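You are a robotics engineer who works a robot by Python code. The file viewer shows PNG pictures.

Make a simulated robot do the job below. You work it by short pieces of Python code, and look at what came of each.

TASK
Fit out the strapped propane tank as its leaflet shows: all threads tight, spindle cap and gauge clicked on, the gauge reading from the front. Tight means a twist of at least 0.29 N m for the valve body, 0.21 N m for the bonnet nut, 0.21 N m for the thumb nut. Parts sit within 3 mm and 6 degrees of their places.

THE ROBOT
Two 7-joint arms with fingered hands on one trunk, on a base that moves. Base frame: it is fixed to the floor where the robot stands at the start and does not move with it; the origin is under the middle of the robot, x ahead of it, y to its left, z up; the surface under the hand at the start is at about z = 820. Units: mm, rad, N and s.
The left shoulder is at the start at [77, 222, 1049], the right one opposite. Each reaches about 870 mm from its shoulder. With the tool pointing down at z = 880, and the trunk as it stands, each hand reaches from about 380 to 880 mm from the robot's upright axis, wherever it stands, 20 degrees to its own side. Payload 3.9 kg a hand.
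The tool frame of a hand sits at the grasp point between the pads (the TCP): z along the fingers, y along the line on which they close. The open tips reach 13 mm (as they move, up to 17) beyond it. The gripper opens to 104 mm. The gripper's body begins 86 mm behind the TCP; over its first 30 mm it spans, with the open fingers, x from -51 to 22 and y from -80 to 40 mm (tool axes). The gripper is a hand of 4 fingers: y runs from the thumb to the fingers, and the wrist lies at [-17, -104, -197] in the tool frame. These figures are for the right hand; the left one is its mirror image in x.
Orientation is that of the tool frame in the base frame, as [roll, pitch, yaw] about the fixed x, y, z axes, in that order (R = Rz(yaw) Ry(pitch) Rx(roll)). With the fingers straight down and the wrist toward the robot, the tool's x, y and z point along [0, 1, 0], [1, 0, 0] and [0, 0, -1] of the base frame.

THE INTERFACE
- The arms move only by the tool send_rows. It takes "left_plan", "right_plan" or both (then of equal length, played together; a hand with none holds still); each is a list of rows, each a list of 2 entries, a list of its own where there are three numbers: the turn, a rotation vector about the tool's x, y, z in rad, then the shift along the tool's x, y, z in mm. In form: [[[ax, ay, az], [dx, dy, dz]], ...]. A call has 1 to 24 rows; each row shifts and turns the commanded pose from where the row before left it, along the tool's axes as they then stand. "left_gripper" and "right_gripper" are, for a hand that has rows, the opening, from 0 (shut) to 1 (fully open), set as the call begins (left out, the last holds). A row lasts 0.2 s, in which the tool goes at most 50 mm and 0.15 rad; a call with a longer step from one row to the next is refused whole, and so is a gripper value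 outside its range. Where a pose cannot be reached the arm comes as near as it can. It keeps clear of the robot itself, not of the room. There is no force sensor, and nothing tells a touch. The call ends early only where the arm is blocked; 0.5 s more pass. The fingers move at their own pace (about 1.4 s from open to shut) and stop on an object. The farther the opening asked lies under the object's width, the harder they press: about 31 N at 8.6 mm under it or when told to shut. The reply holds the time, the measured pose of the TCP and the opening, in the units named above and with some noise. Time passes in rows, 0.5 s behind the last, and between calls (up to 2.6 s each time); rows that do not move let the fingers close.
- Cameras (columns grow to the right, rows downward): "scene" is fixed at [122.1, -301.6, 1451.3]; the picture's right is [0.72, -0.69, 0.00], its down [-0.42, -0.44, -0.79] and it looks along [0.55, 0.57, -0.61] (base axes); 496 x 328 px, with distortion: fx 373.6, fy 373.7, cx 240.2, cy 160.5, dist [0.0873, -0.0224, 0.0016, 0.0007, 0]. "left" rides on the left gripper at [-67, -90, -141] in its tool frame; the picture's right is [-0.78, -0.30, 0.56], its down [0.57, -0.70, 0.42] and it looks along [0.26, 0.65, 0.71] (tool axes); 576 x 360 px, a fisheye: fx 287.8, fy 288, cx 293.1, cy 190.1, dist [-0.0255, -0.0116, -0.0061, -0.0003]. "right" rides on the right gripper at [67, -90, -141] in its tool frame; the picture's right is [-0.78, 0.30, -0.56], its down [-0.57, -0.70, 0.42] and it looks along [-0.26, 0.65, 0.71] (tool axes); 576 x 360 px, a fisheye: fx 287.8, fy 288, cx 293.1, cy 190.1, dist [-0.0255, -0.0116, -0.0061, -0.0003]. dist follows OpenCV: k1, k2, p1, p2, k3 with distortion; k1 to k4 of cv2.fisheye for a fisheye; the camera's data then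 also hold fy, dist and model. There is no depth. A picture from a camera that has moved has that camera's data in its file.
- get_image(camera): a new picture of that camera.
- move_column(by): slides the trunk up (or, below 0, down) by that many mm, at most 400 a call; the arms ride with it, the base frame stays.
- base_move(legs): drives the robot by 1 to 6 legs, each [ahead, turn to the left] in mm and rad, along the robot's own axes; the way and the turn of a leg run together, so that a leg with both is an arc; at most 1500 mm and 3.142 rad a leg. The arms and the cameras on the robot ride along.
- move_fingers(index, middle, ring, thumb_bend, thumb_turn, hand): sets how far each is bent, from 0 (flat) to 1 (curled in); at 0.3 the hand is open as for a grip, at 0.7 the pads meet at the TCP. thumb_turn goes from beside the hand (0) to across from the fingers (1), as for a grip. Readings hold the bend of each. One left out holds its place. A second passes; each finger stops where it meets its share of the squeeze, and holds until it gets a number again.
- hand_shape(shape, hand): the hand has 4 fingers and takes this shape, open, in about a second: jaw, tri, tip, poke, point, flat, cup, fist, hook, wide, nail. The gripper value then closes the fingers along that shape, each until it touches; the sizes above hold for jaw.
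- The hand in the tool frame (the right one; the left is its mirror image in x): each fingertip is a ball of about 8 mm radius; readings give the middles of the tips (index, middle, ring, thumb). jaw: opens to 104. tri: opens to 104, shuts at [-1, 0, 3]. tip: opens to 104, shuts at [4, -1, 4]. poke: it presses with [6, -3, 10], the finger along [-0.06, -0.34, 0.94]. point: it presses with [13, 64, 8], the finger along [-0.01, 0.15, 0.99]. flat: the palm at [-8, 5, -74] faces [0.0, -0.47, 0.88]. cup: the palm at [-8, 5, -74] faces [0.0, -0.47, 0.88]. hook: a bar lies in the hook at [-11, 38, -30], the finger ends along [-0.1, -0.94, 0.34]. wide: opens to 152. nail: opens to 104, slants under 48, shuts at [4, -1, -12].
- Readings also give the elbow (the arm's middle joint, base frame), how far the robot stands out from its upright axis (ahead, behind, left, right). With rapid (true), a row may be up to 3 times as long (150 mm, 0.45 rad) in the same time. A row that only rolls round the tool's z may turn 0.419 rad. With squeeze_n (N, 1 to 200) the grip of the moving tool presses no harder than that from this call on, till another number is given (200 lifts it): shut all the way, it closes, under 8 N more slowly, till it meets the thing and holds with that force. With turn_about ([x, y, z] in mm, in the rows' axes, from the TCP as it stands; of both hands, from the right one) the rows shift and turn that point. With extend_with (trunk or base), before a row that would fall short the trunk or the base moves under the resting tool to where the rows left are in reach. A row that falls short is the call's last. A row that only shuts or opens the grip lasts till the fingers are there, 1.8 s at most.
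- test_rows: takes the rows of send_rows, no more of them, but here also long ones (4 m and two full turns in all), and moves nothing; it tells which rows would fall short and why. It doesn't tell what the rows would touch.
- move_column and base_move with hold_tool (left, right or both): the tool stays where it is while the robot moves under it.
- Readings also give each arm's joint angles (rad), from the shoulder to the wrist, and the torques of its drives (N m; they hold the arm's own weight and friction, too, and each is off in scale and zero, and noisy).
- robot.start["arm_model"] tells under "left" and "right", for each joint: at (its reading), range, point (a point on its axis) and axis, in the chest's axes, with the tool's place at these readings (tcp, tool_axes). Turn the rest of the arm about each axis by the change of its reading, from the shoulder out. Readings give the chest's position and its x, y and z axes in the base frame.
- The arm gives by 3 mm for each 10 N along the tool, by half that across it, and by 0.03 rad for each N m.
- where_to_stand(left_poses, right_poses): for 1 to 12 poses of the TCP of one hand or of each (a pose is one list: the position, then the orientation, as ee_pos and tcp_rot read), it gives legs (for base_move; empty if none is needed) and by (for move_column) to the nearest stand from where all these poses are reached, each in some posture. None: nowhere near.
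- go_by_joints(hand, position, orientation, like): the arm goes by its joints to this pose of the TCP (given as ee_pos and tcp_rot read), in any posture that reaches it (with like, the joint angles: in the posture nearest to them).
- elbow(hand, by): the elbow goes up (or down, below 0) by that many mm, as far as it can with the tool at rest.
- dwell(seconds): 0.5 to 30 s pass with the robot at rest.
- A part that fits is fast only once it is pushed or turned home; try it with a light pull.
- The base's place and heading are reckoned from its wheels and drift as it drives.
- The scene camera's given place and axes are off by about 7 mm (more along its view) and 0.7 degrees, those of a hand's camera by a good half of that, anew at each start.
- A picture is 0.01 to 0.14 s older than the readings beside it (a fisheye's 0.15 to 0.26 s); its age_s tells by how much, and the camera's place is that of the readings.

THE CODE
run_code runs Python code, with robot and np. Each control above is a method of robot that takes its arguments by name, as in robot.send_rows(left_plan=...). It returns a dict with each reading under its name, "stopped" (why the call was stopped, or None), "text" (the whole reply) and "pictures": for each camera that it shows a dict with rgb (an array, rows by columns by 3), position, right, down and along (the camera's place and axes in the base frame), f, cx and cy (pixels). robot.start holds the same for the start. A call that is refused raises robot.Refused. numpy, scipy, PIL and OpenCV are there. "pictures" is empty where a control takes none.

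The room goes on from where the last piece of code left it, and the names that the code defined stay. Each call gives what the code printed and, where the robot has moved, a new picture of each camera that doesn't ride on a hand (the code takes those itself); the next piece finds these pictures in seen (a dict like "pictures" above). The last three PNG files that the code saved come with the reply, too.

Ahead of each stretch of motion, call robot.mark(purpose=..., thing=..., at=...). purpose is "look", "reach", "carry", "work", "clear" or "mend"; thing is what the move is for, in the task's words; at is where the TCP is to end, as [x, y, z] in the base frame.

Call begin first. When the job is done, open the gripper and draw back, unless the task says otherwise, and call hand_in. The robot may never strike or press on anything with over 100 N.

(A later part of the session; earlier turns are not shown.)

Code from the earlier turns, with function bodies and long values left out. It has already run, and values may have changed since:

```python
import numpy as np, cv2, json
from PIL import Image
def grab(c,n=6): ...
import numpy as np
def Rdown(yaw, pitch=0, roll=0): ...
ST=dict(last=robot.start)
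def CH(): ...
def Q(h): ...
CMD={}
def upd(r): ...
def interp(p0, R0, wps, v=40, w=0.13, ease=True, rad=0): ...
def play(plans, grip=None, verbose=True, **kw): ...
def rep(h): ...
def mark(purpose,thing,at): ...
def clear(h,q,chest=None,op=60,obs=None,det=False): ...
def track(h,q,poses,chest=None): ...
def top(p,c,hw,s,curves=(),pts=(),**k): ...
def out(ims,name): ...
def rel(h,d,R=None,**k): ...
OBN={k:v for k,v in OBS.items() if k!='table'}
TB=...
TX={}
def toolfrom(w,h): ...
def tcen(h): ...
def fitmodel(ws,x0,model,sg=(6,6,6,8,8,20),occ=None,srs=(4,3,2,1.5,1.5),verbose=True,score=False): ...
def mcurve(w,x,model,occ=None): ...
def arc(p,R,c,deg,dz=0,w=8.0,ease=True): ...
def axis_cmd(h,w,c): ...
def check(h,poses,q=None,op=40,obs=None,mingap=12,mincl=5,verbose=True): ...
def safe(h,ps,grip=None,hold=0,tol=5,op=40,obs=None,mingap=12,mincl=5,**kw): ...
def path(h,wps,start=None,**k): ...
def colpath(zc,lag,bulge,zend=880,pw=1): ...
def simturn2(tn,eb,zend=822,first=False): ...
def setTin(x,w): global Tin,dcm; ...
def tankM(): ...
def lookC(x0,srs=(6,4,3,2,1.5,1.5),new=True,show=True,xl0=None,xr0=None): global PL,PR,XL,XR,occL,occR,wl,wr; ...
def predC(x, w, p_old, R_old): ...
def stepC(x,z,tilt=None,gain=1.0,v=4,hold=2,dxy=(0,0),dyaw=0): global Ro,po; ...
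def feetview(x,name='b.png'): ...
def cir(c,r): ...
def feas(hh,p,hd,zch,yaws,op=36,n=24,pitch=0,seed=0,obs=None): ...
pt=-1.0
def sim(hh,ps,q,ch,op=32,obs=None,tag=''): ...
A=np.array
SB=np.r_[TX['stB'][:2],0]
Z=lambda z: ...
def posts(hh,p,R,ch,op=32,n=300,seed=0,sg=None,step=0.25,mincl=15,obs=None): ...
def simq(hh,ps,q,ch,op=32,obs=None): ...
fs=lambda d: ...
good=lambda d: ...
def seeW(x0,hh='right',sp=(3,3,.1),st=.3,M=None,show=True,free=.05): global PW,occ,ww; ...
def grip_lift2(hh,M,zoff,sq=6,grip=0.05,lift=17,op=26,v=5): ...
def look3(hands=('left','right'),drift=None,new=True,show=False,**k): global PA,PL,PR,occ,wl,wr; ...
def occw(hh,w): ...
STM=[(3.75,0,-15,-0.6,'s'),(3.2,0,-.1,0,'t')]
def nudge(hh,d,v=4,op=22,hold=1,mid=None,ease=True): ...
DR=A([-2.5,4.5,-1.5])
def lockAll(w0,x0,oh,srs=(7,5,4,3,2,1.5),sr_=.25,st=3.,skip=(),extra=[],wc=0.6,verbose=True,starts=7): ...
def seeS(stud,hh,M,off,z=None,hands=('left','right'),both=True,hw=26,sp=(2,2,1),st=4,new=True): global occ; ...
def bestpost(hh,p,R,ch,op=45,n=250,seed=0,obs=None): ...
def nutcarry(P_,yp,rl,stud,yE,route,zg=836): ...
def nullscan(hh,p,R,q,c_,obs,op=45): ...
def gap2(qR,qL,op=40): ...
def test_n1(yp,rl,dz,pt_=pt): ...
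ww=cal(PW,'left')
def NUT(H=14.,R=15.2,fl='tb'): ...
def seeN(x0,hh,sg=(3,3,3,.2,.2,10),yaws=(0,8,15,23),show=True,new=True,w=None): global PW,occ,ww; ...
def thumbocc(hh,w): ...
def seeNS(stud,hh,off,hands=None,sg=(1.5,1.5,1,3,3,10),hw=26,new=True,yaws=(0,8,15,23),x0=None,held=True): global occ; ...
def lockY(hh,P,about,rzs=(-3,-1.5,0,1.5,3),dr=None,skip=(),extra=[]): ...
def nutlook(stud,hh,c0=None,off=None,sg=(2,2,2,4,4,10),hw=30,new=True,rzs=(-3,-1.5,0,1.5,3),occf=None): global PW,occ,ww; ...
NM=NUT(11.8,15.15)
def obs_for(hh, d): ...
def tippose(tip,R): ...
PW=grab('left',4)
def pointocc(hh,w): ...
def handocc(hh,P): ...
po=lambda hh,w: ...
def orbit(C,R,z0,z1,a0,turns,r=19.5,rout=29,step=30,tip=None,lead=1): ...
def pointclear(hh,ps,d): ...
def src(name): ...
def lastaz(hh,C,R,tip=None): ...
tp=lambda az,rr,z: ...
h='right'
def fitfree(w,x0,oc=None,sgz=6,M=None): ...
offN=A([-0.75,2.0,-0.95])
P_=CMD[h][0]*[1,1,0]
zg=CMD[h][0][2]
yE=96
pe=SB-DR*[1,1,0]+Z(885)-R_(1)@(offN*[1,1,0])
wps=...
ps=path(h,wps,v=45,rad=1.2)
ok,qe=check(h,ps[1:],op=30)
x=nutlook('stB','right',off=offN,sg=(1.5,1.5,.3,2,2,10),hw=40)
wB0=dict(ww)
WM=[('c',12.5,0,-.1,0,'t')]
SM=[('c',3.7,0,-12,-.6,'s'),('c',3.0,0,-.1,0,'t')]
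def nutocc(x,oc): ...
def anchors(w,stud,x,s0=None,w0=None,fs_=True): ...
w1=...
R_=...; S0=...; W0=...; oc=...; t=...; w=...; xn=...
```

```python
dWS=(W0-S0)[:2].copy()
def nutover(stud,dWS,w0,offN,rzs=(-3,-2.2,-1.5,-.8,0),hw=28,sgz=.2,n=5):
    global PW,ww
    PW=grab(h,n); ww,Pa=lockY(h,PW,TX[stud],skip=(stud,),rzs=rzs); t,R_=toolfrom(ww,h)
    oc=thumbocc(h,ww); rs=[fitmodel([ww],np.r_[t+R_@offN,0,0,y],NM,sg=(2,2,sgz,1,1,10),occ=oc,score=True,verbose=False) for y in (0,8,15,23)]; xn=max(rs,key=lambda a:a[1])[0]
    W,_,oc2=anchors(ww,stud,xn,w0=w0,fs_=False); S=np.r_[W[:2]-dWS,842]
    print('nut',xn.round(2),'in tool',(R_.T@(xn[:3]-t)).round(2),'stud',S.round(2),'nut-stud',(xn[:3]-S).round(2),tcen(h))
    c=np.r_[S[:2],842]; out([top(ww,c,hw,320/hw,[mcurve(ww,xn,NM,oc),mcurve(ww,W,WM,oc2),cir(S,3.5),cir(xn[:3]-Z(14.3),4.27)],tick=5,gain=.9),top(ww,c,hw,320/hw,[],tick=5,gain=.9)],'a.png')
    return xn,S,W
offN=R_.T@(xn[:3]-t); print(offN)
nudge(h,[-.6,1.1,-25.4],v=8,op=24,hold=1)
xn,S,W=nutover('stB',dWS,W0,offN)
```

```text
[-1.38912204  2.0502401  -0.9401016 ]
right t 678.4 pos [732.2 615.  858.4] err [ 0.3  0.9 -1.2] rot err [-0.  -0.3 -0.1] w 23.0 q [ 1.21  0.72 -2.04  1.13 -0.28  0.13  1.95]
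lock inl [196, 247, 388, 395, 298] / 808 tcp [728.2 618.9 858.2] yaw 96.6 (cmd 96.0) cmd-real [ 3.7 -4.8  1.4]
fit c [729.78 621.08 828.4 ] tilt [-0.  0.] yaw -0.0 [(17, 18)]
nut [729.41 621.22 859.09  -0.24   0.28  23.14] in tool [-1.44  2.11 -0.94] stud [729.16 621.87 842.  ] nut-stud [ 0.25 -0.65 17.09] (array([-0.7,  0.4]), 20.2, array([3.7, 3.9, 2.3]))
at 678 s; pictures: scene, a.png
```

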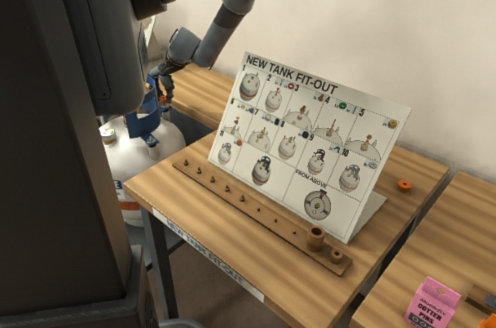

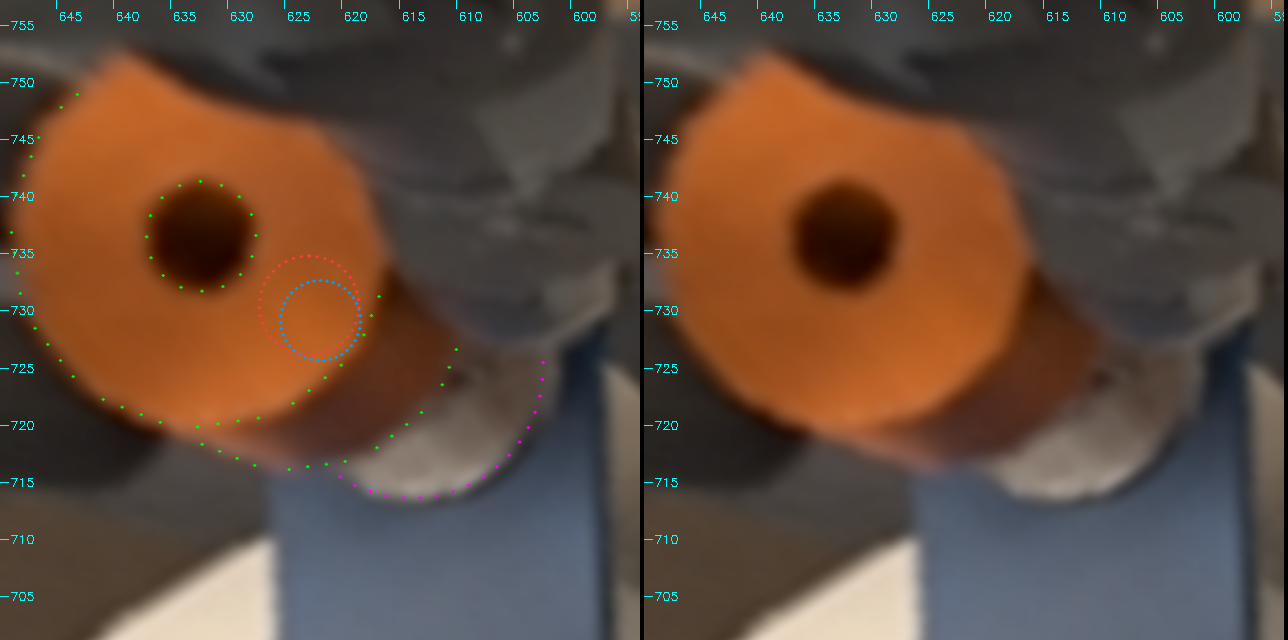

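```python
tz0=A(ST['last']['right_joint torques']); offN=A([-1.42,2.08,-0.94])
nudge(h,[-.3,.6,-5.2],v=2,op=24,hold=1,mid=-1)
print(A(ST['last']['right_joint torques'])-tz0)
xn,S,W=nutover('stB',dWS,W,offN)
```

```text
right t 679.5 pos [731.6 615.4 854.2] err [-0.   0.7 -0.2] rot err [-0.  -0.3  0. ] w 23.0 q [ 1.19  0.71 -2.03  1.1  -0.28  0.14  1.94]
[-0.29  0.84 -0.44  0.19 -0.07 -0.03  0.02]
lock inl [170, 243, 359, 351, 264] / 755 tcp [728.3 619.5 852.7] yaw 96.6 (cmd 96.0) cmd-real [ 3.3 -4.8  1.7]
fit c [729.73 621.19 828.4 ] tilt [ 0. -0.] yaw 0.0 [(15, 15)]
nut [729.49 621.83 853.63  -0.04   0.34  23.06] in tool [-1.46  2.17 -0.94] stud [729.11 621.98 842.  ] nut-stud [ 0.39 -0.15 11.63] (array([-0.7,  0.4]), 20.2, array([3.7, 3.9, 2.3]))
at 680 s; pictures: scene, a.png
```

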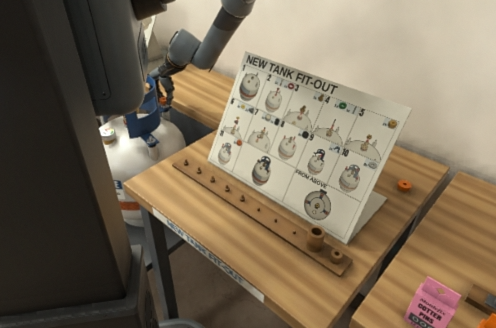

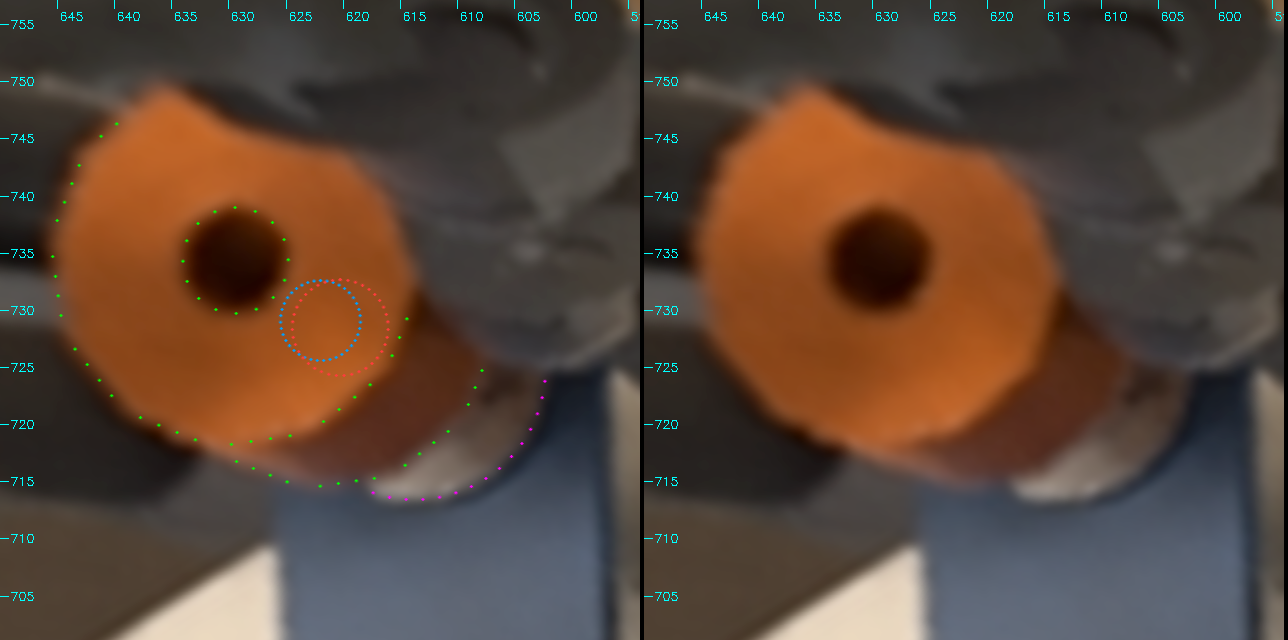

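```python
axB=axis_cmd(h,ww,xn[:3])[:2]; print(axB,CMD[h][0])
st_=(CMD[h][0]+Z(-4.5),CMD[h][1])
for dg in (-25,-35,-40):
    ps=arc(*st_,axB,dg,-.3,w=5); print(dg,fs(simq(h,ps,Q(h),CH(),op=30)))
TIPR=A([13,63,.5]); CB=np.r_[axB,0]; dB=np.r_[axB-TX['stB'][:2],1.5]
qs0=track(h,Q(h),arc(*st_,axB,-30,-.3,w=5))[-1][0]; p0_=arc(*st_,axB,-30,-.3,w=5)[-1]
L=[]
for yw in (60,70,80,90,100,110,120,130):
  for pi_ in (-20,-10,0):
    for rl in (0,8,16):
        Rq=Rdown(yw,pi_,rl); ob=orbit(CB,Rq,843,842,0,1,r=19.3,rout=30,tip=TIPR)
        tr=interp(*p0_,[(p0_[0]+Z(45),None,15),(ob[0][0]+Z(40),Rq,15),(ob[0][0],Rq,15)])
        d=simq(h,tr+ob,qs0,CH(),op=40); d2=simq(h,ob,d['q'],CH(),op=40); L.append((yw,pi_,rl,pointclear(h,ob,dB),d,d2))
for a in L:
    if a[3][0]>11: print(a[:4],fs(a[4]),'| q6 %.2f dq %.2f'%(a[5]['q6'],a[5]['dq']))
```

```text
[732.79776685 617.08121708] [731.61313366 614.7328628  854.43490481]
-25 n 6 e 0.001 lim 0.23 cl 17 dq 0.09 q4 1.11 q6 0.02 [ 1.38  0.63 -2.34  1.28  0.   -0.25  2.29]
-35 n 8 e 0.001 lim 0.14 cl 11 dq 0.09 q4 1.11 q6 0.02 [ 1.44  0.57 -2.42  1.34  0.19 -0.37  2.36]
-40 n 9 e 0.001 lim 0.12 cl 8 dq 0.10 q4 1.11 q6 0.02 [ 1.46  0.54 -2.45  1.36  0.29 -0.43  2.39]
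(90, -20, 16, (np.float64(11.3), 4)) n 26 e 0.001 lim 0.03 cl 14 dq 0.22 q4 0.83 q6 0.01 [ 1.38  0.63 -2.51  0.96  0.17  0.58  2.08] | q6 0.46 dq 0.13
(90, -10, 16, (np.float64(12.2), 4)) n 26 e 0.001 lim 0.14 cl 9 dq 0.20 q4 0.93 q6 0.07 [ 1.2   0.8  -2.17  1.03  0.    0.46  1.93] | q6 0.34 dq 0.10
(90, 0, 16, (np.float64(13.3), 4)) n 26 e 0.001 lim 0.14 cl -42 dq 0.19 q4 0.94 q6 0.08 [ 0.91  0.87 -1.74  1.03 -0.2   0.43  1.8 ] | q6 0.31 dq 0.09
(100, -20, 16, (np.float64(13.7), 0)) n 27 e 0.001 lim 0.03 cl 14 dq 0.22 q4 0.56 q6 0.03 [ 1.32  0.57 -2.5   0.76  0.13  0.76  1.97] | q6 0.62 dq 0.20
(100, -10, 8, (np.float64(12.4), 4)) n 27 e 0.001 lim 0.14 cl 14 dq 0.17 q4 0.90 q6 0.04 [ 1.24  0.77 -2.19  1.01 -0.08  0.46  1.81] | q6 0.34 dq 0.11
(100, -10, 16, (np.float64(13.8), 0)) n 27 e 0.001 lim 0.14 cl 14 dq 0.20 q4 0.69 q6 0.07 [ 1.18  0.71 -2.18  0.83  0.    0.67  1.82] | q6 0.53 dq 0.14
(100, 0, 8, (np.float64(13.7), 0)) n 27 e 0.001 lim 0.14 cl -29 dq 0.17 q4 0.90 q6 0.01 [ 0.96  0.85 -1.77  1.   -0.26  0.46  1.67] | q6 0.33 dq 0.10
(100, 0, 16, (np.float64(13.8), 0)) n 27 e 0.001 lim 0.14 cl -28 dq 0.20 q4 0.68 q6 0.09 [ 0.95  0.77 -1.8   0.81 -0.15  0.66  1.67] | q6 0.52 dq 0.12
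(110, -20, 8, (np.float64(13.6), 4)) n 28 e 0.001 lim 0.03 cl 14 dq 0.17 q4 0.60 q6 0.08 [ 1.36  0.55 -2.51  0.78  0.05  0.71  1.82] | q6 0.58 dq 0.19
(110, -20, 16, (np.float64(13.7), 0)) n 29 e 0.053 lim 0.03 cl 14 dq 0.26 q4 0.21 q6 0.07 [ 1.17  0.46 -2.35  0.39 -0.05  1.01  1.9 ] | q6 0.82 dq 0.26
(110, -10, 0, (np.float64(11.4), 3)) n 28 e 0.001 lim 0.14 cl 14 dq 0.13 q4 0.90 q6 0.02 [ 1.24  0.77 -2.17  1.01 -0.19  0.44  1.67] | q6 0.33 dq 0.11
(110, -10, 8, (np.float64(13.7), 0)) n 28 e 0.001 lim 0.14 cl 14 dq 0.17 q4 0.67 q6 0.05 [ 1.2   0.69 -2.18  0.82 -0.09  0.65  1.68] | q6 0.52 dq 0.15
(110, -10, 16, (np.float64(13.7), 0)) n 28 e 0.010 lim 0.03 cl 14 dq 0.24 q4 0.22 q6 0.07 [ 1.13  0.56 -2.25  0.53  0.06  0.91  1.69] | q6 0.72 dq 0.30
(110, 0, 0, (np.float64(13.6), 0)) n 28 e 0.001 lim 0.14 cl -22 dq 0.16 q4 0.87 q6 0.05 [ 0.96  0.84 -1.75  0.97 -0.34  0.47  1.52] | q6 0.35 dq 0.10
(110, 0, 8, (np.float64(13.7), 0)) n 28 e 0.001 lim 0.14 cl -16 dq 0.17 q4 0.64 q6 0.03 [ 0.98  0.75 -1.81  0.78 -0.21  0.68  1.52] | q6 0.54 dq 0.13
(110, 0, 16, (np.float64(13.8), 0)) n 28 e 0.008 lim 0.03 cl 0 dq 0.43 q4 0.25 q6 0.08 [ 1.07  0.58 -2.27  0.56  0.33  0.9   1.43] | q6 0.70 dq 0.27
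(120, -20, 8, (np.float64(13.6), 0)) n 30 e 0.019 lim 0.03 cl 14 dq 0.23 q4 0.20 q6 0.02 [ 1.23  0.5  -2.33  0.51 -0.16  0.91  1.74] | q6 0.91 dq 0.82
(120, -20, 16, (np.float64(13.7), 0)) n 30 e 0.136 lim 0.03 cl 14 dq 0.42 q4 0.21 q6 0.07 [ 1.2   0.42 -2.54  0.36  0.12  1.08  1.74] | q6 1.01 dq 0.19
(120, -10, 0, (np.float64(13.1), 3)) n 30 e 0.001 lim 0.13 cl 14 dq 0.13 q4 0.69 q6 0.06 [ 1.2   0.7  -2.13  0.84 -0.19  0.62  1.51] | q6 0.49 dq 0.14
(120, -10, 8, (np.float64(13.6), 0)) n 29 e 0.002 lim 0.03 cl 14 dq 0.32 q4 0.24 q6 0.06 [ 1.16  0.57 -2.23  0.56 -0.02  0.86  1.52] | q6 0.69 dq 0.33
(120, -10, 16, (np.float64(13.7), 0)) n 30 e 0.127 lim 0.03 cl 14 dq 0.35 q4 0.24 q6 0.05 [ 1.14  0.45 -2.54  0.36  0.33  1.07  1.54] | q6 0.96 dq 0.24
(120, 0, 0, (np.float64(13.6), 0)) n 29 e 0.001 lim 0.14 cl -10 dq 0.16 q4 0.62 q6 0.02 [ 0.98  0.74 -1.77  0.76 -0.29  0.69  1.35] | q6 0.55 dq 0.14
(120, 0, 8, (np.float64(13.7), 0)) n 29 e 0.013 lim 0.03 cl 14 dq 0.64 q4 0.27 q6 0.05 [ 1.13  0.56 -2.38  0.57  0.4   0.89  1.23] | q6 0.92 dq 1.09
(120, 0, 16, (np.float64(13.7), 0)) n 30 e 0.144 lim 0.03 cl 10 dq 0.51 q4 0.21 q6 0.04 [ 1.09  0.47 -2.54  0.39  0.53  1.09  1.34] | q6 0.99 dq 0.13
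(130, -20, 8, (np.float64(13.6), 0)) n 31 e 0.103 lim 0.03 cl 14 dq 0.90 q4 0.08 q6 0.02 [ 1.19  0.38 -2.54  0.29  0.06  1.06  1.55] | q6 1.00 dq 0.90
(130, -20, 16, (np.float64(13.6), 0)) n 31 e 0.214 lim 0.03 cl 14 dq 0.38 q4 0.31 q6 0.07 [ 1.22  0.41 -2.54  0.36  0.08  1.12  1.61] | q6 1.10 dq 0.03
(130, -10, 0, (np.float64(13.6), 0)) n 31 e 0.001 lim 0.14 cl 14 dq 0.20 q4 0.32 q6 0.04 [ 1.15  0.6  -2.1   0.6  -0.21  0.82  1.36] | q6 0.68 dq 0.29
(130, -10, 8, (np.float64(13.6), 0)) n 31 e 0.108 lim 0.03 cl 14 dq 0.33 q4 0.34 q6 0.01 [ 1.19  0.45 -2.54  0.43  0.28  1.01  1.34] | q6 0.88 dq 0.20
(130, -10, 16, (np.float64(13.7), 0)) n 31 e 0.227 lim 0.03 cl 14 dq 0.43 q4 0.25 q6 0.06 [ 1.17  0.44 -2.54  0.36  0.27  1.14  1.43] | q6 1.10 dq 0.04
(130, 0, 0, (np.float64(13.6), 0)) n 31 e 0.013 lim 0.03 cl 14 dq 0.72 q4 0.27 q6 0.05 [ 1.14  0.55 -2.37  0.57  0.38  0.88  1.04] | q6 0.91 dq 1.00
(130, 0, 8, (np.float64(13.7), 0)) n 31 e 0.144 lim 0.03 cl 14 dq 0.45 q4 0.23 q6 0.00 [ 1.11  0.46 -2.54  0.38  0.49  1.08  1.17] | q6 0.97 dq 0.13
(130, 0, 16, (np.float64(13.7), 0)) n 31 e 0.254 lim 0.03 cl 6 dq 0.60 q4 0.06 q6 0.05 [ 0.98  0.36 -2.54  0.06  0.45  1.3   1.33] | q6 1.25 dq 0.04
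at 680 s; pictures: none, as the robot has not moved
```

```python
mark('work','thumb nut',CMD[h][0]+Z(-4.5))
p1=CMD[h][0]+A([-.2,.1,-4.3])
ps=path(h,[(p1,None,2.2)])+arc(p1,CMD[h][1],axB,-24,-.4,w=6)
r=safe(h,ps,hold=1,op=24); print(A(r['right_joint torques'])-tz0, r['right_fingertips'])
xn,S,W=nutover('stB',dWS,W,offN,rzs=(-3,-1.5,0,1.5),sgz=1)
```

```text
right t 681.3 pos [731.6 614.6 850.1] err [ 1.  -1.   0.4] rot err [-0.2 -0.3 -0. ] w 21.0 q [ 1.38  0.63 -2.33  1.28  0.02 -0.24  2.25]
[-0.89 -1.08 -2.66 -0.03 -0.3  -0.03  0.07] [[8.6, 17.7, 3.8], [-10.4, 18.2, 3.9], [-30.2, -5.1, -63.3], [0.4, -20.3, 3.4]]
lock inl [137, 169, 257, 280] / 684 tcp [729.5 618.7 848.6] yaw 73.3 (cmd 72.0) cmd-real [ 1.1 -3.1  1.1]
fit c [731.52 617.65 828.4 ] tilt [ 0. -0.] yaw -0.0 [(7, 10)]
nut [731.57 620.13 849.59  -0.05  -0.02  30.88] in tool [-1.59  1.91 -0.99] stud [730.9  618.44 842.  ] nut-stud [0.66 1.69 7.59] (array([-1.4, -0. ]), 20.3, array([3.8, 3.9, 3.4]))
at 681 s; pictures: scene, a.png
```

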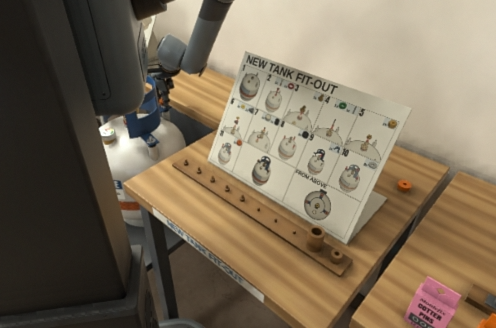

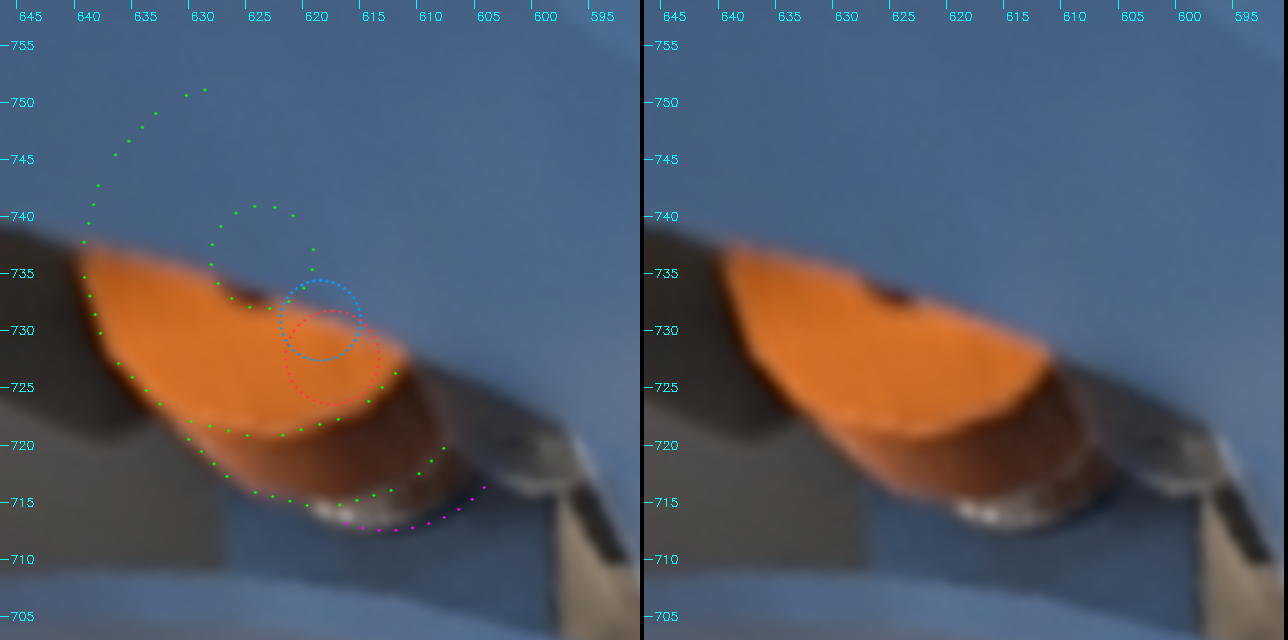

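```python
Rq=Rdown(100,-10,10); CB=np.r_[axB+[-.6,-.6],0]; dB=np.r_[CB[:2]-TX['stB'][:2],1.3]
tipB=lambda az,rr,z:A([CB[0]+rr*np.cos(np.radians(az)),CB[1]+rr*np.sin(np.radians(az)),z])-Rq@TIPR
pu=tipB(40,32,882); p0,R0=CMD[h]
ps=path(h,[(p0+Z(26),R0,12),(pu,Rq,16,.12)],rad=.8); print(len(ps),pu)
ok,qe=check(h,ps,op=44); print(clear(h,qe,None,60,OBN,True),pointclear(h,[(pu,Rq)],dB)); assert ok
mark('clear','thumb nut',pu)
rel(h,[0,0,0],grip=0.42,verbose=False)
r=safe(h,ps,hold=0,op=44)
r=upd(robot.hand_shape(shape='point',hand=h)); print(r['right_fingertips']); rep(h)
x=nutlook('stB','right',c0=np.r_[SB[:2],850],sg=(1,1,3,1,1,10),occf=po)
Image.fromarray(cv2.resize(PW['rgb'],None,fx=2,fy=2,interpolation=cv2.INTER_CUBIC)).save('c.png')
```

```text
8 [780.23155255 577.8864742  891.20162742]
OK  e 0.000 lim 0.22(j3) cl 17@0 gap 242 dq 0.18 q4min 0.95 q6min 0.05 [ 1.32  0.73 -2.22  0.95 -0.08  0.56  1.92] {'leaf': (68, 13), 'collar': (18, 35), 'tank': (54, 24), 'vbody': (80, 41), 'wheel': (62, 41), 'cap': (61, 41)}
{'leaf': (71, 13), 'collar': (64, 20)} (np.float64(55.4), 4)
right t 684.6 pos [780.7 577.6 890.7] err [ 0.5 -0.3 -0.5] rot err [-0.   0.  -0.1] w 42.9 q [ 1.32  0.72 -2.22  0.94 -0.08  0.56  1.92]
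[[12.9, 66.7, -1.0], [-10.9, -6.6, -53.8], [-29.6, -11.2, -55.2], [20.5, 32.3, -25.8]]
right t 686.2 pos [780.5 577.6 890.7] err [ 0.3 -0.3 -0.5] rot err [-0.1 -0.2 -0.2] w 0.1 q [ 1.32  0.72 -2.22  0.94 -0.08  0.56  1.92]
lock inl [532, 574, 572, 575, 316] / 890 tcp [776.7 584.1 888.4] yaw 100.3 (cmd 100.0) cmd-real [ 3.5 -6.3  2.8]
nut [728.56 620.3  851.9   -0.05   0.13   0.79] score 68 in tool [35.65 50.16 34.15] to stud [-1.99  0.7   9.9 ]
at 686 s; pictures: scene, a.png, c.png
```

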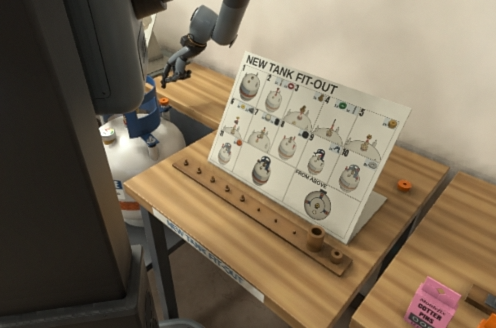

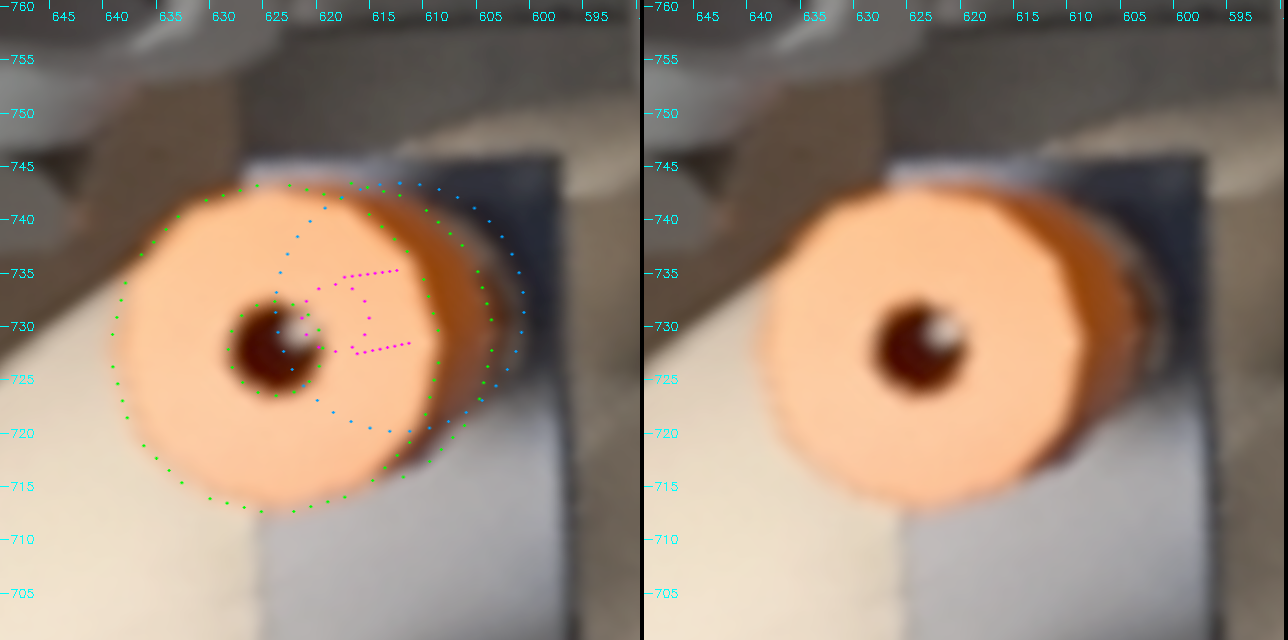

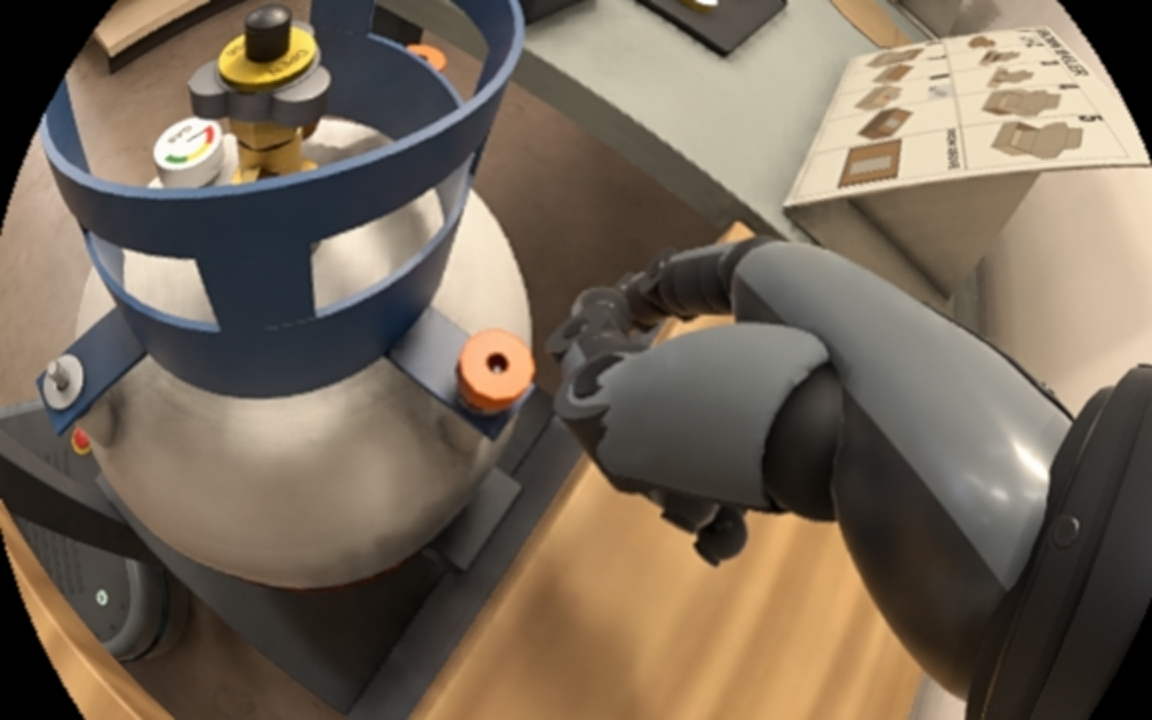

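```python
xBp=x.copy(); wprev=dict(ww)
TIPR=A([12.9,66.2,-.8]); CB=A([732.5,614.5,0]); dB=A([3.2,-6,2.6])
ob=orbit(CB,Rq,845,844,15,(720-60)/360,r=19.5,rout=31,tip=TIPR,lead=1)
ps=path(h,[(ob[0][0]+Z(8)+[4,3,0],Rq,14)],ease=False)+ob
print(len(ps),pointclear(h,ps,dB),lastaz(h,CB,Rq,TIPR)); ok,qe=check(h,ps,op=40); assert ok
mark('work','thumb nut',ps[-1][0])
r=safe(h,ps,hold=1); print(r['right_fingertips'][0],lastaz(h,CB,Rq,TIPR))
x=nutlook('stB','right',c0=np.r_[SB[:2]+[-1,1],848],sg=(1.5,1.5,3,1,1,10),occf=po,rzs=(-1.5,0,1.5))
```

```text
28 (np.float64(12.4), 4) 47.2747429548455
OK  e 0.001 lim 0.35(j3) cl 21@20 gap 265 dq 0.11 q4min 0.80 q6min 0.39 [ 1.21  0.64 -2.21  0.8  -0.03  0.58  1.85] {'leaf': (22, 13), 'collar': (44, 22), 'tank': (47, 24)}
right t 693.0 pos [778.  574.2 852. ] err [-0.2  0.3 -0.5] rot err [-0.1 -0.3 -0.2] w 95.9 q [ 1.22  0.65 -2.2   0.83 -0.05  0.56  1.87]
[13.1, 63.1, -0.3] 44.99999999999985
lock inl [382, 383, 381] / 623 tcp [775.1 578.5 851.3] yaw 100.2 (cmd 100.0) cmd-real [ 3.2 -4.6  1.2]
nut [728.33 621.79 848.46  -0.08   0.47  -0.15] score 64 in tool [38.89 50.54  0.18] to stud [-2.22  2.19  6.46]
at 693 s; pictures: scene, a.png
```

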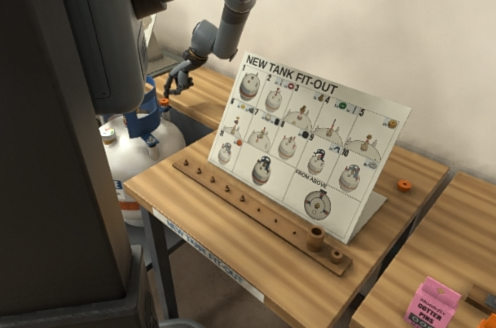

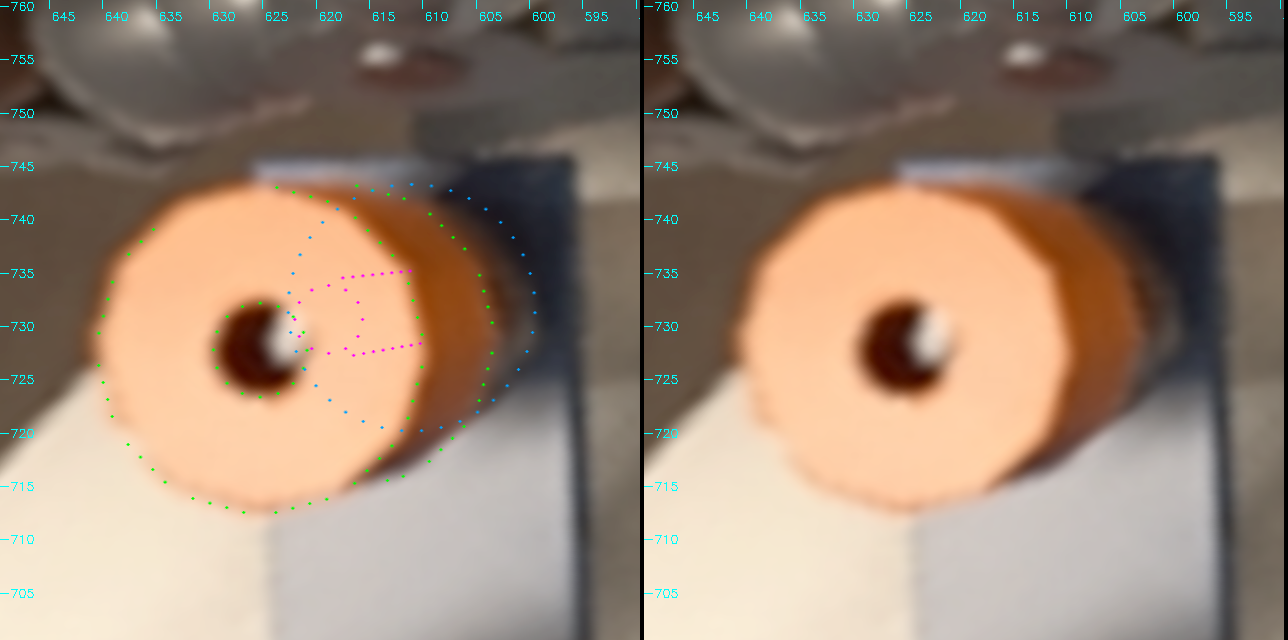

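```python
xBp=x.copy(); wprev=dict(ww); wprev['rgb']=grab(h,8)['rgb']; pend=CMD[h]
TIPR=A([13.1,63.1,-.3]); CB=A([731.7,616.7,0]); dB=A([2.6,-4.6,1.4])
a0=lastaz(h,CB,Rq,TIPR); print(a0)
ob=orbit(CB,Rq,843.3,842.6,a0-25,(720-55)/360,r=19.2,rout=31,tip=TIPR,lead=0); ob[-1]=pend
print(len(ob),pointclear(h,ob,dB)); ok,qe=check(h,ob,op=40); assert ok
r=safe(h,ob,hold=0); print(r['right_fingertips'][0])
x=nutlook('stB','right',c0=np.r_[xBp[:2],847],sg=(.5,.5,3,1,1,10),occf=po,rzs=(-1.5,0,1.5))
w8=dict(ww); w8['rgb']=grab(h,8)['rgb']
out([top(w,np.r_[SB[:2]+[0,-2],842],26,12,[],tick=5,gain=1.) for w in (wprev,w8)],'b.png')
```

```text
35.81492533688721
24 (np.float64(12.0), 4)
OK  e 0.001 lim 0.36(j3) cl 22@16 gap 263 dq 0.07 q4min 0.80 q6min 0.40 [ 1.21  0.64 -2.2   0.8  -0.04  0.58  1.85] {'leaf': (23, 13), 'collar': (40, 22), 'tank': (44, 24)}
right t 698.3 pos [778.6 574.3 852.1] err [ 0.4  0.4 -0.4] rot err [-0.1 -0.2 -0.2] w 95.9 q [ 1.22  0.65 -2.2   0.82 -0.05  0.56  1.87]
[13.5, 62.5, 0.1]
lock inl [359, 362, 366] / 621 tcp [774.1 579.1 850.3] yaw 100.3 (cmd 100.0) cmd-real [ 4.1 -5.2  2.3]
nut [728.29 621.93 847.49  -0.16   0.42   4.81] score 62 in tool [37.96 49.97  0.12] to stud [-2.26  2.33  5.49]
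at 698 s; pictures: scene, a.png, b.png
```

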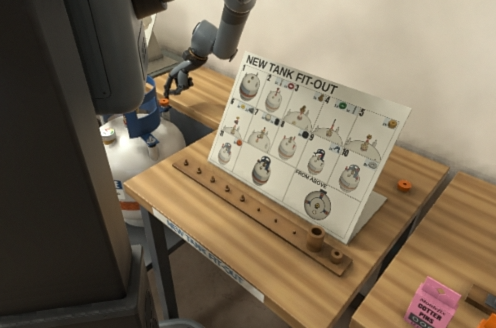

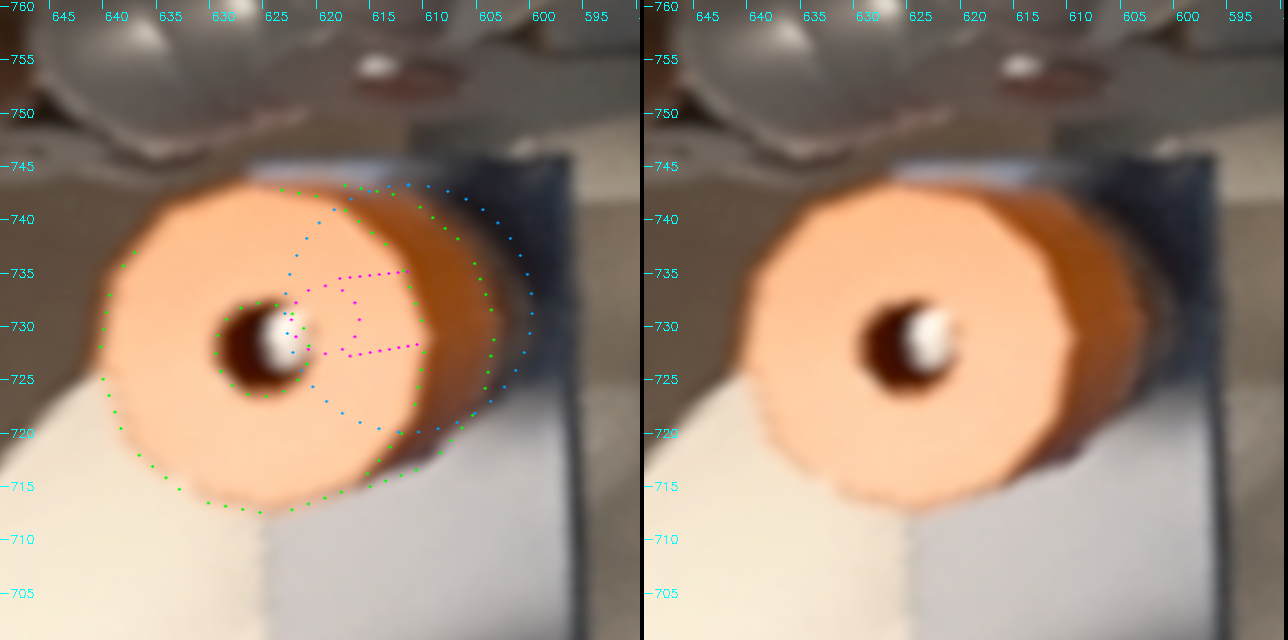

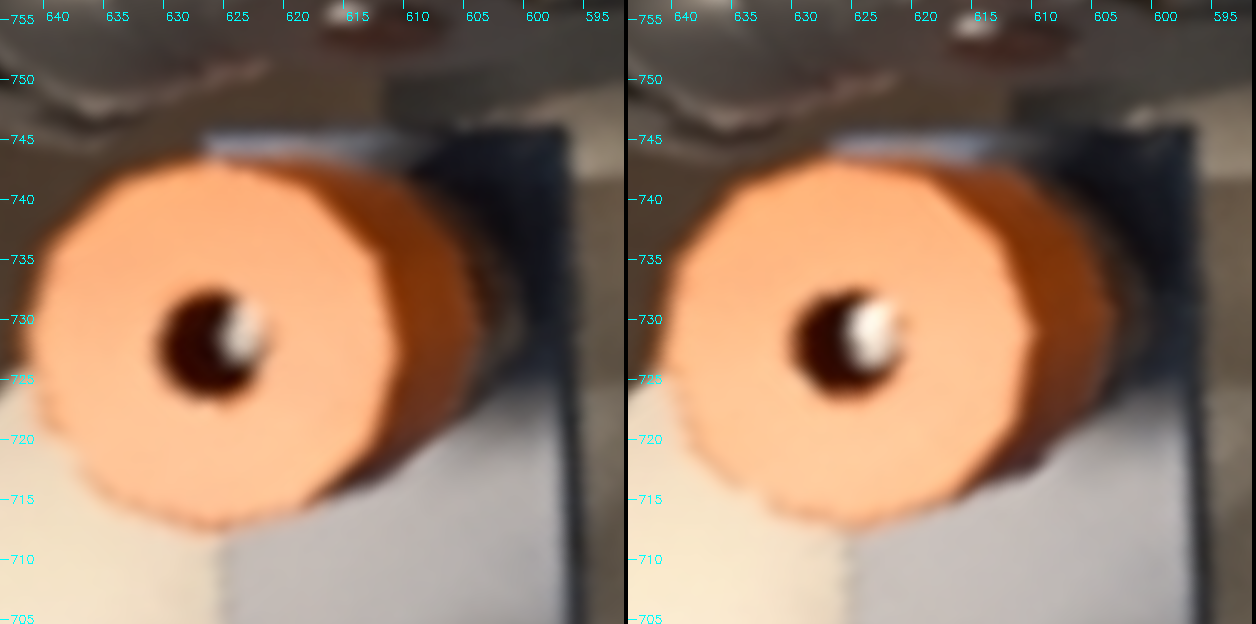

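```python
xBp=x.copy(); wprev=dict(w8)
CB=A([732.1,616.5,0]); a0=lastaz(h,CB,Rq,TIPR)
ob=orbit(CB,Rq,843.0,842.3,a0-25,(1080-55)/360,r=18.6,rout=31,tip=TIPR,lead=0); ob[-1]=pend
print(len(ob),pointclear(h,ob,dB)); ok,qe=check(h,ob,op=40); assert ok
r=safe(h,ob,hold=0); print(r['right_fingertips'][0])
x=nutlook('stB','right',c0=np.r_[xBp[:2],845.5],sg=(.5,.5,3,1,1,10),occf=po,rzs=(-1.5,0,1.5))
w8=dict(ww); w8['rgb']=grab(h,8)['rgb']
out([top(w,np.r_[SB[:2]+[0,-2],842],26,12,[],tick=5,gain=1.) for w in (wprev,w8)],'b.png')
```

```text
36 (np.float64(12.9), 4)
OK  e 0.001 lim 0.36(j3) cl 22@28 gap 263 dq 0.08 q4min 0.80 q6min 0.40 [ 1.21  0.64 -2.2   0.8  -0.04  0.58  1.86] {'leaf': (23, 13), 'collar': (41, 22), 'tank': (44, 24)}
right t 706.6 pos [779.3 572.3 851.7] err [ 1.1 -1.6 -0.8] rot err [-0.1 -0.1 -0.1] w 0.2 q [ 1.22  0.65 -2.19  0.83 -0.06  0.56  1.87]
[12.5, 63.1, -0.9]
lock inl [371, 377, 372] / 615 tcp [774.6 578.  850.7] yaw 100.2 (cmd 100.0) cmd-real [ 3.6 -4.2  1.9]
nut [728.38 621.96 845.16  -0.21   0.31  -0.14] score 64 in tool [37.82 51.54  2.59] to stud [-2.17  2.36  3.16]
at 707 s; pictures: scene, a.png, b.png
```

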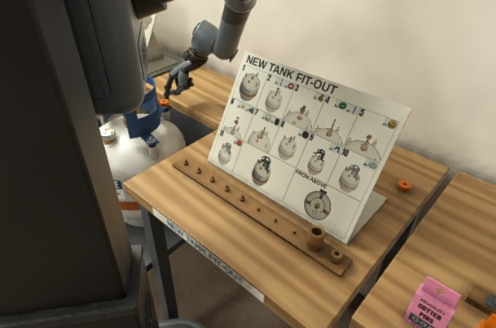

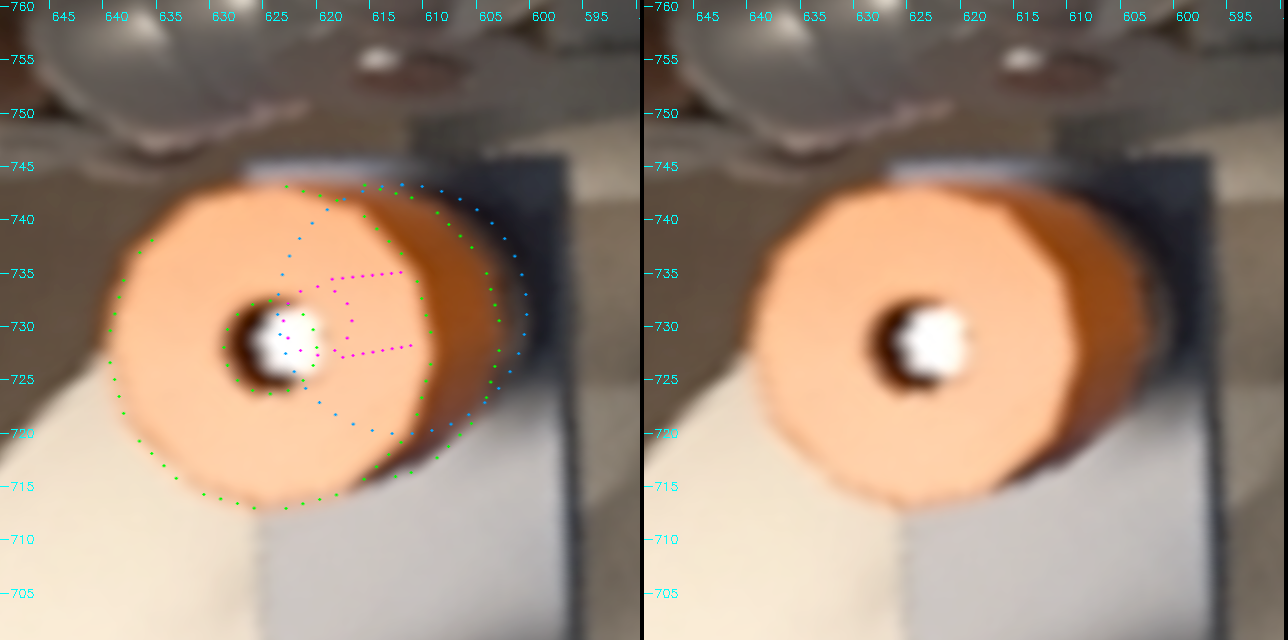

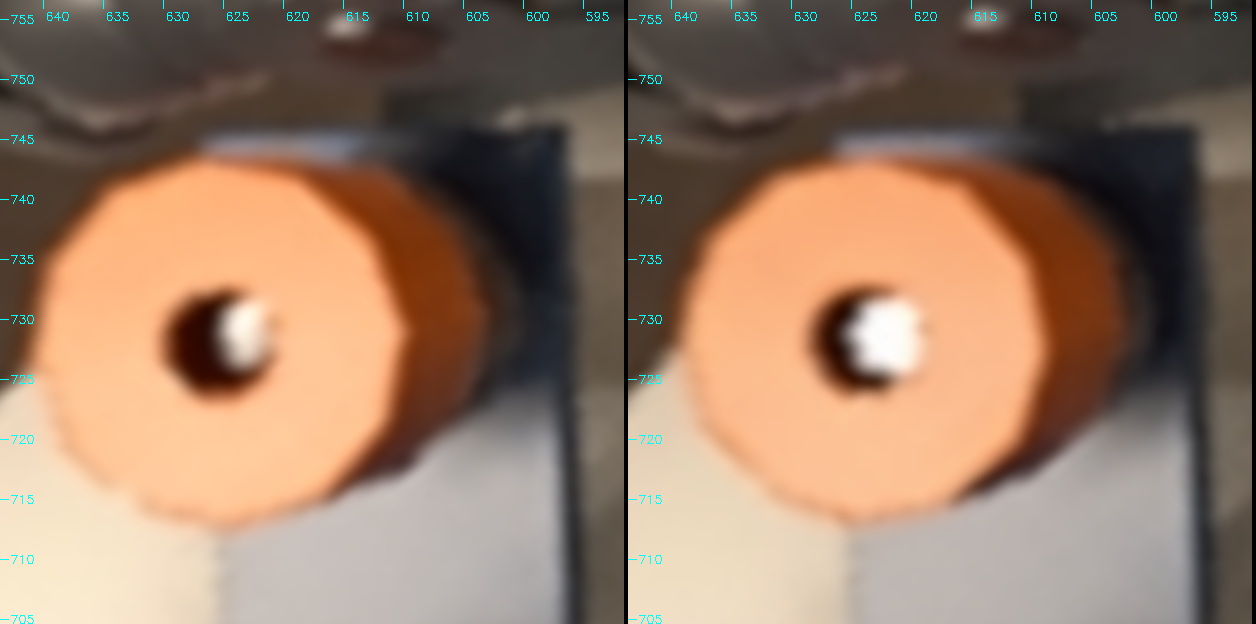

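```python
xBp=x.copy(); wprev=dict(w8)
a0=lastaz(h,CB,Rq,TIPR)
ob=orbit(CB,Rq,842.2,841.8,a0-25,(360-55)/360,r=18.8,rout=31,tip=TIPR,lead=0); ob[-1]=pend
print(len(ob),pointclear(h,ob,dB)); ok,qe=check(h,ob,op=40); assert ok
r=safe(h,ob,hold=0); print(r['right_fingertips'][0])
x=nutlook('stB','right',c0=np.r_[xBp[:2],844.5],sg=(.5,.5,3,1,1,10),occf=po,rzs=(-1.5,0,1.5))
w8=dict(ww); w8['rgb']=grab(h,8)['rgb']
out([top(w,np.r_[SB[:2]+[0,-2],842],26,12,[],tick=5,gain=1.) for w in (wprev,w8)],'b.png')
```

```text
12 (np.float64(12.7), 4)
OK  e 0.001 lim 0.37(j3) cl 22@4 gap 262 dq 0.08 q4min 0.82 q6min 0.39 [ 1.22  0.65 -2.2   0.82 -0.05  0.57  1.86] {'leaf': (23, 13), 'collar': (41, 22), 'tank': (44, 24)}
right t 709.5 pos [778.6 570.6 851.9] err [ 0.4 -3.3 -0.6] rot err [-0.1 -0.1 -0.1] w 0.2 q [ 1.22  0.65 -2.19  0.83 -0.06  0.56  1.87]
[12.5, 63.1, -0.9]
lock inl [372, 374, 375] / 608 tcp [774.  578.3 850.6] yaw 100.3 (cmd 100.0) cmd-real [ 4.2 -4.4  1.9]
nut [728.38 622.01 844.74  -0.15   0.2   14.91] score 60 in tool [37.16 51.41  2.9 ] to stud [-2.17  2.41  2.74]
at 709 s; pictures: scene, a.png, b.png
```

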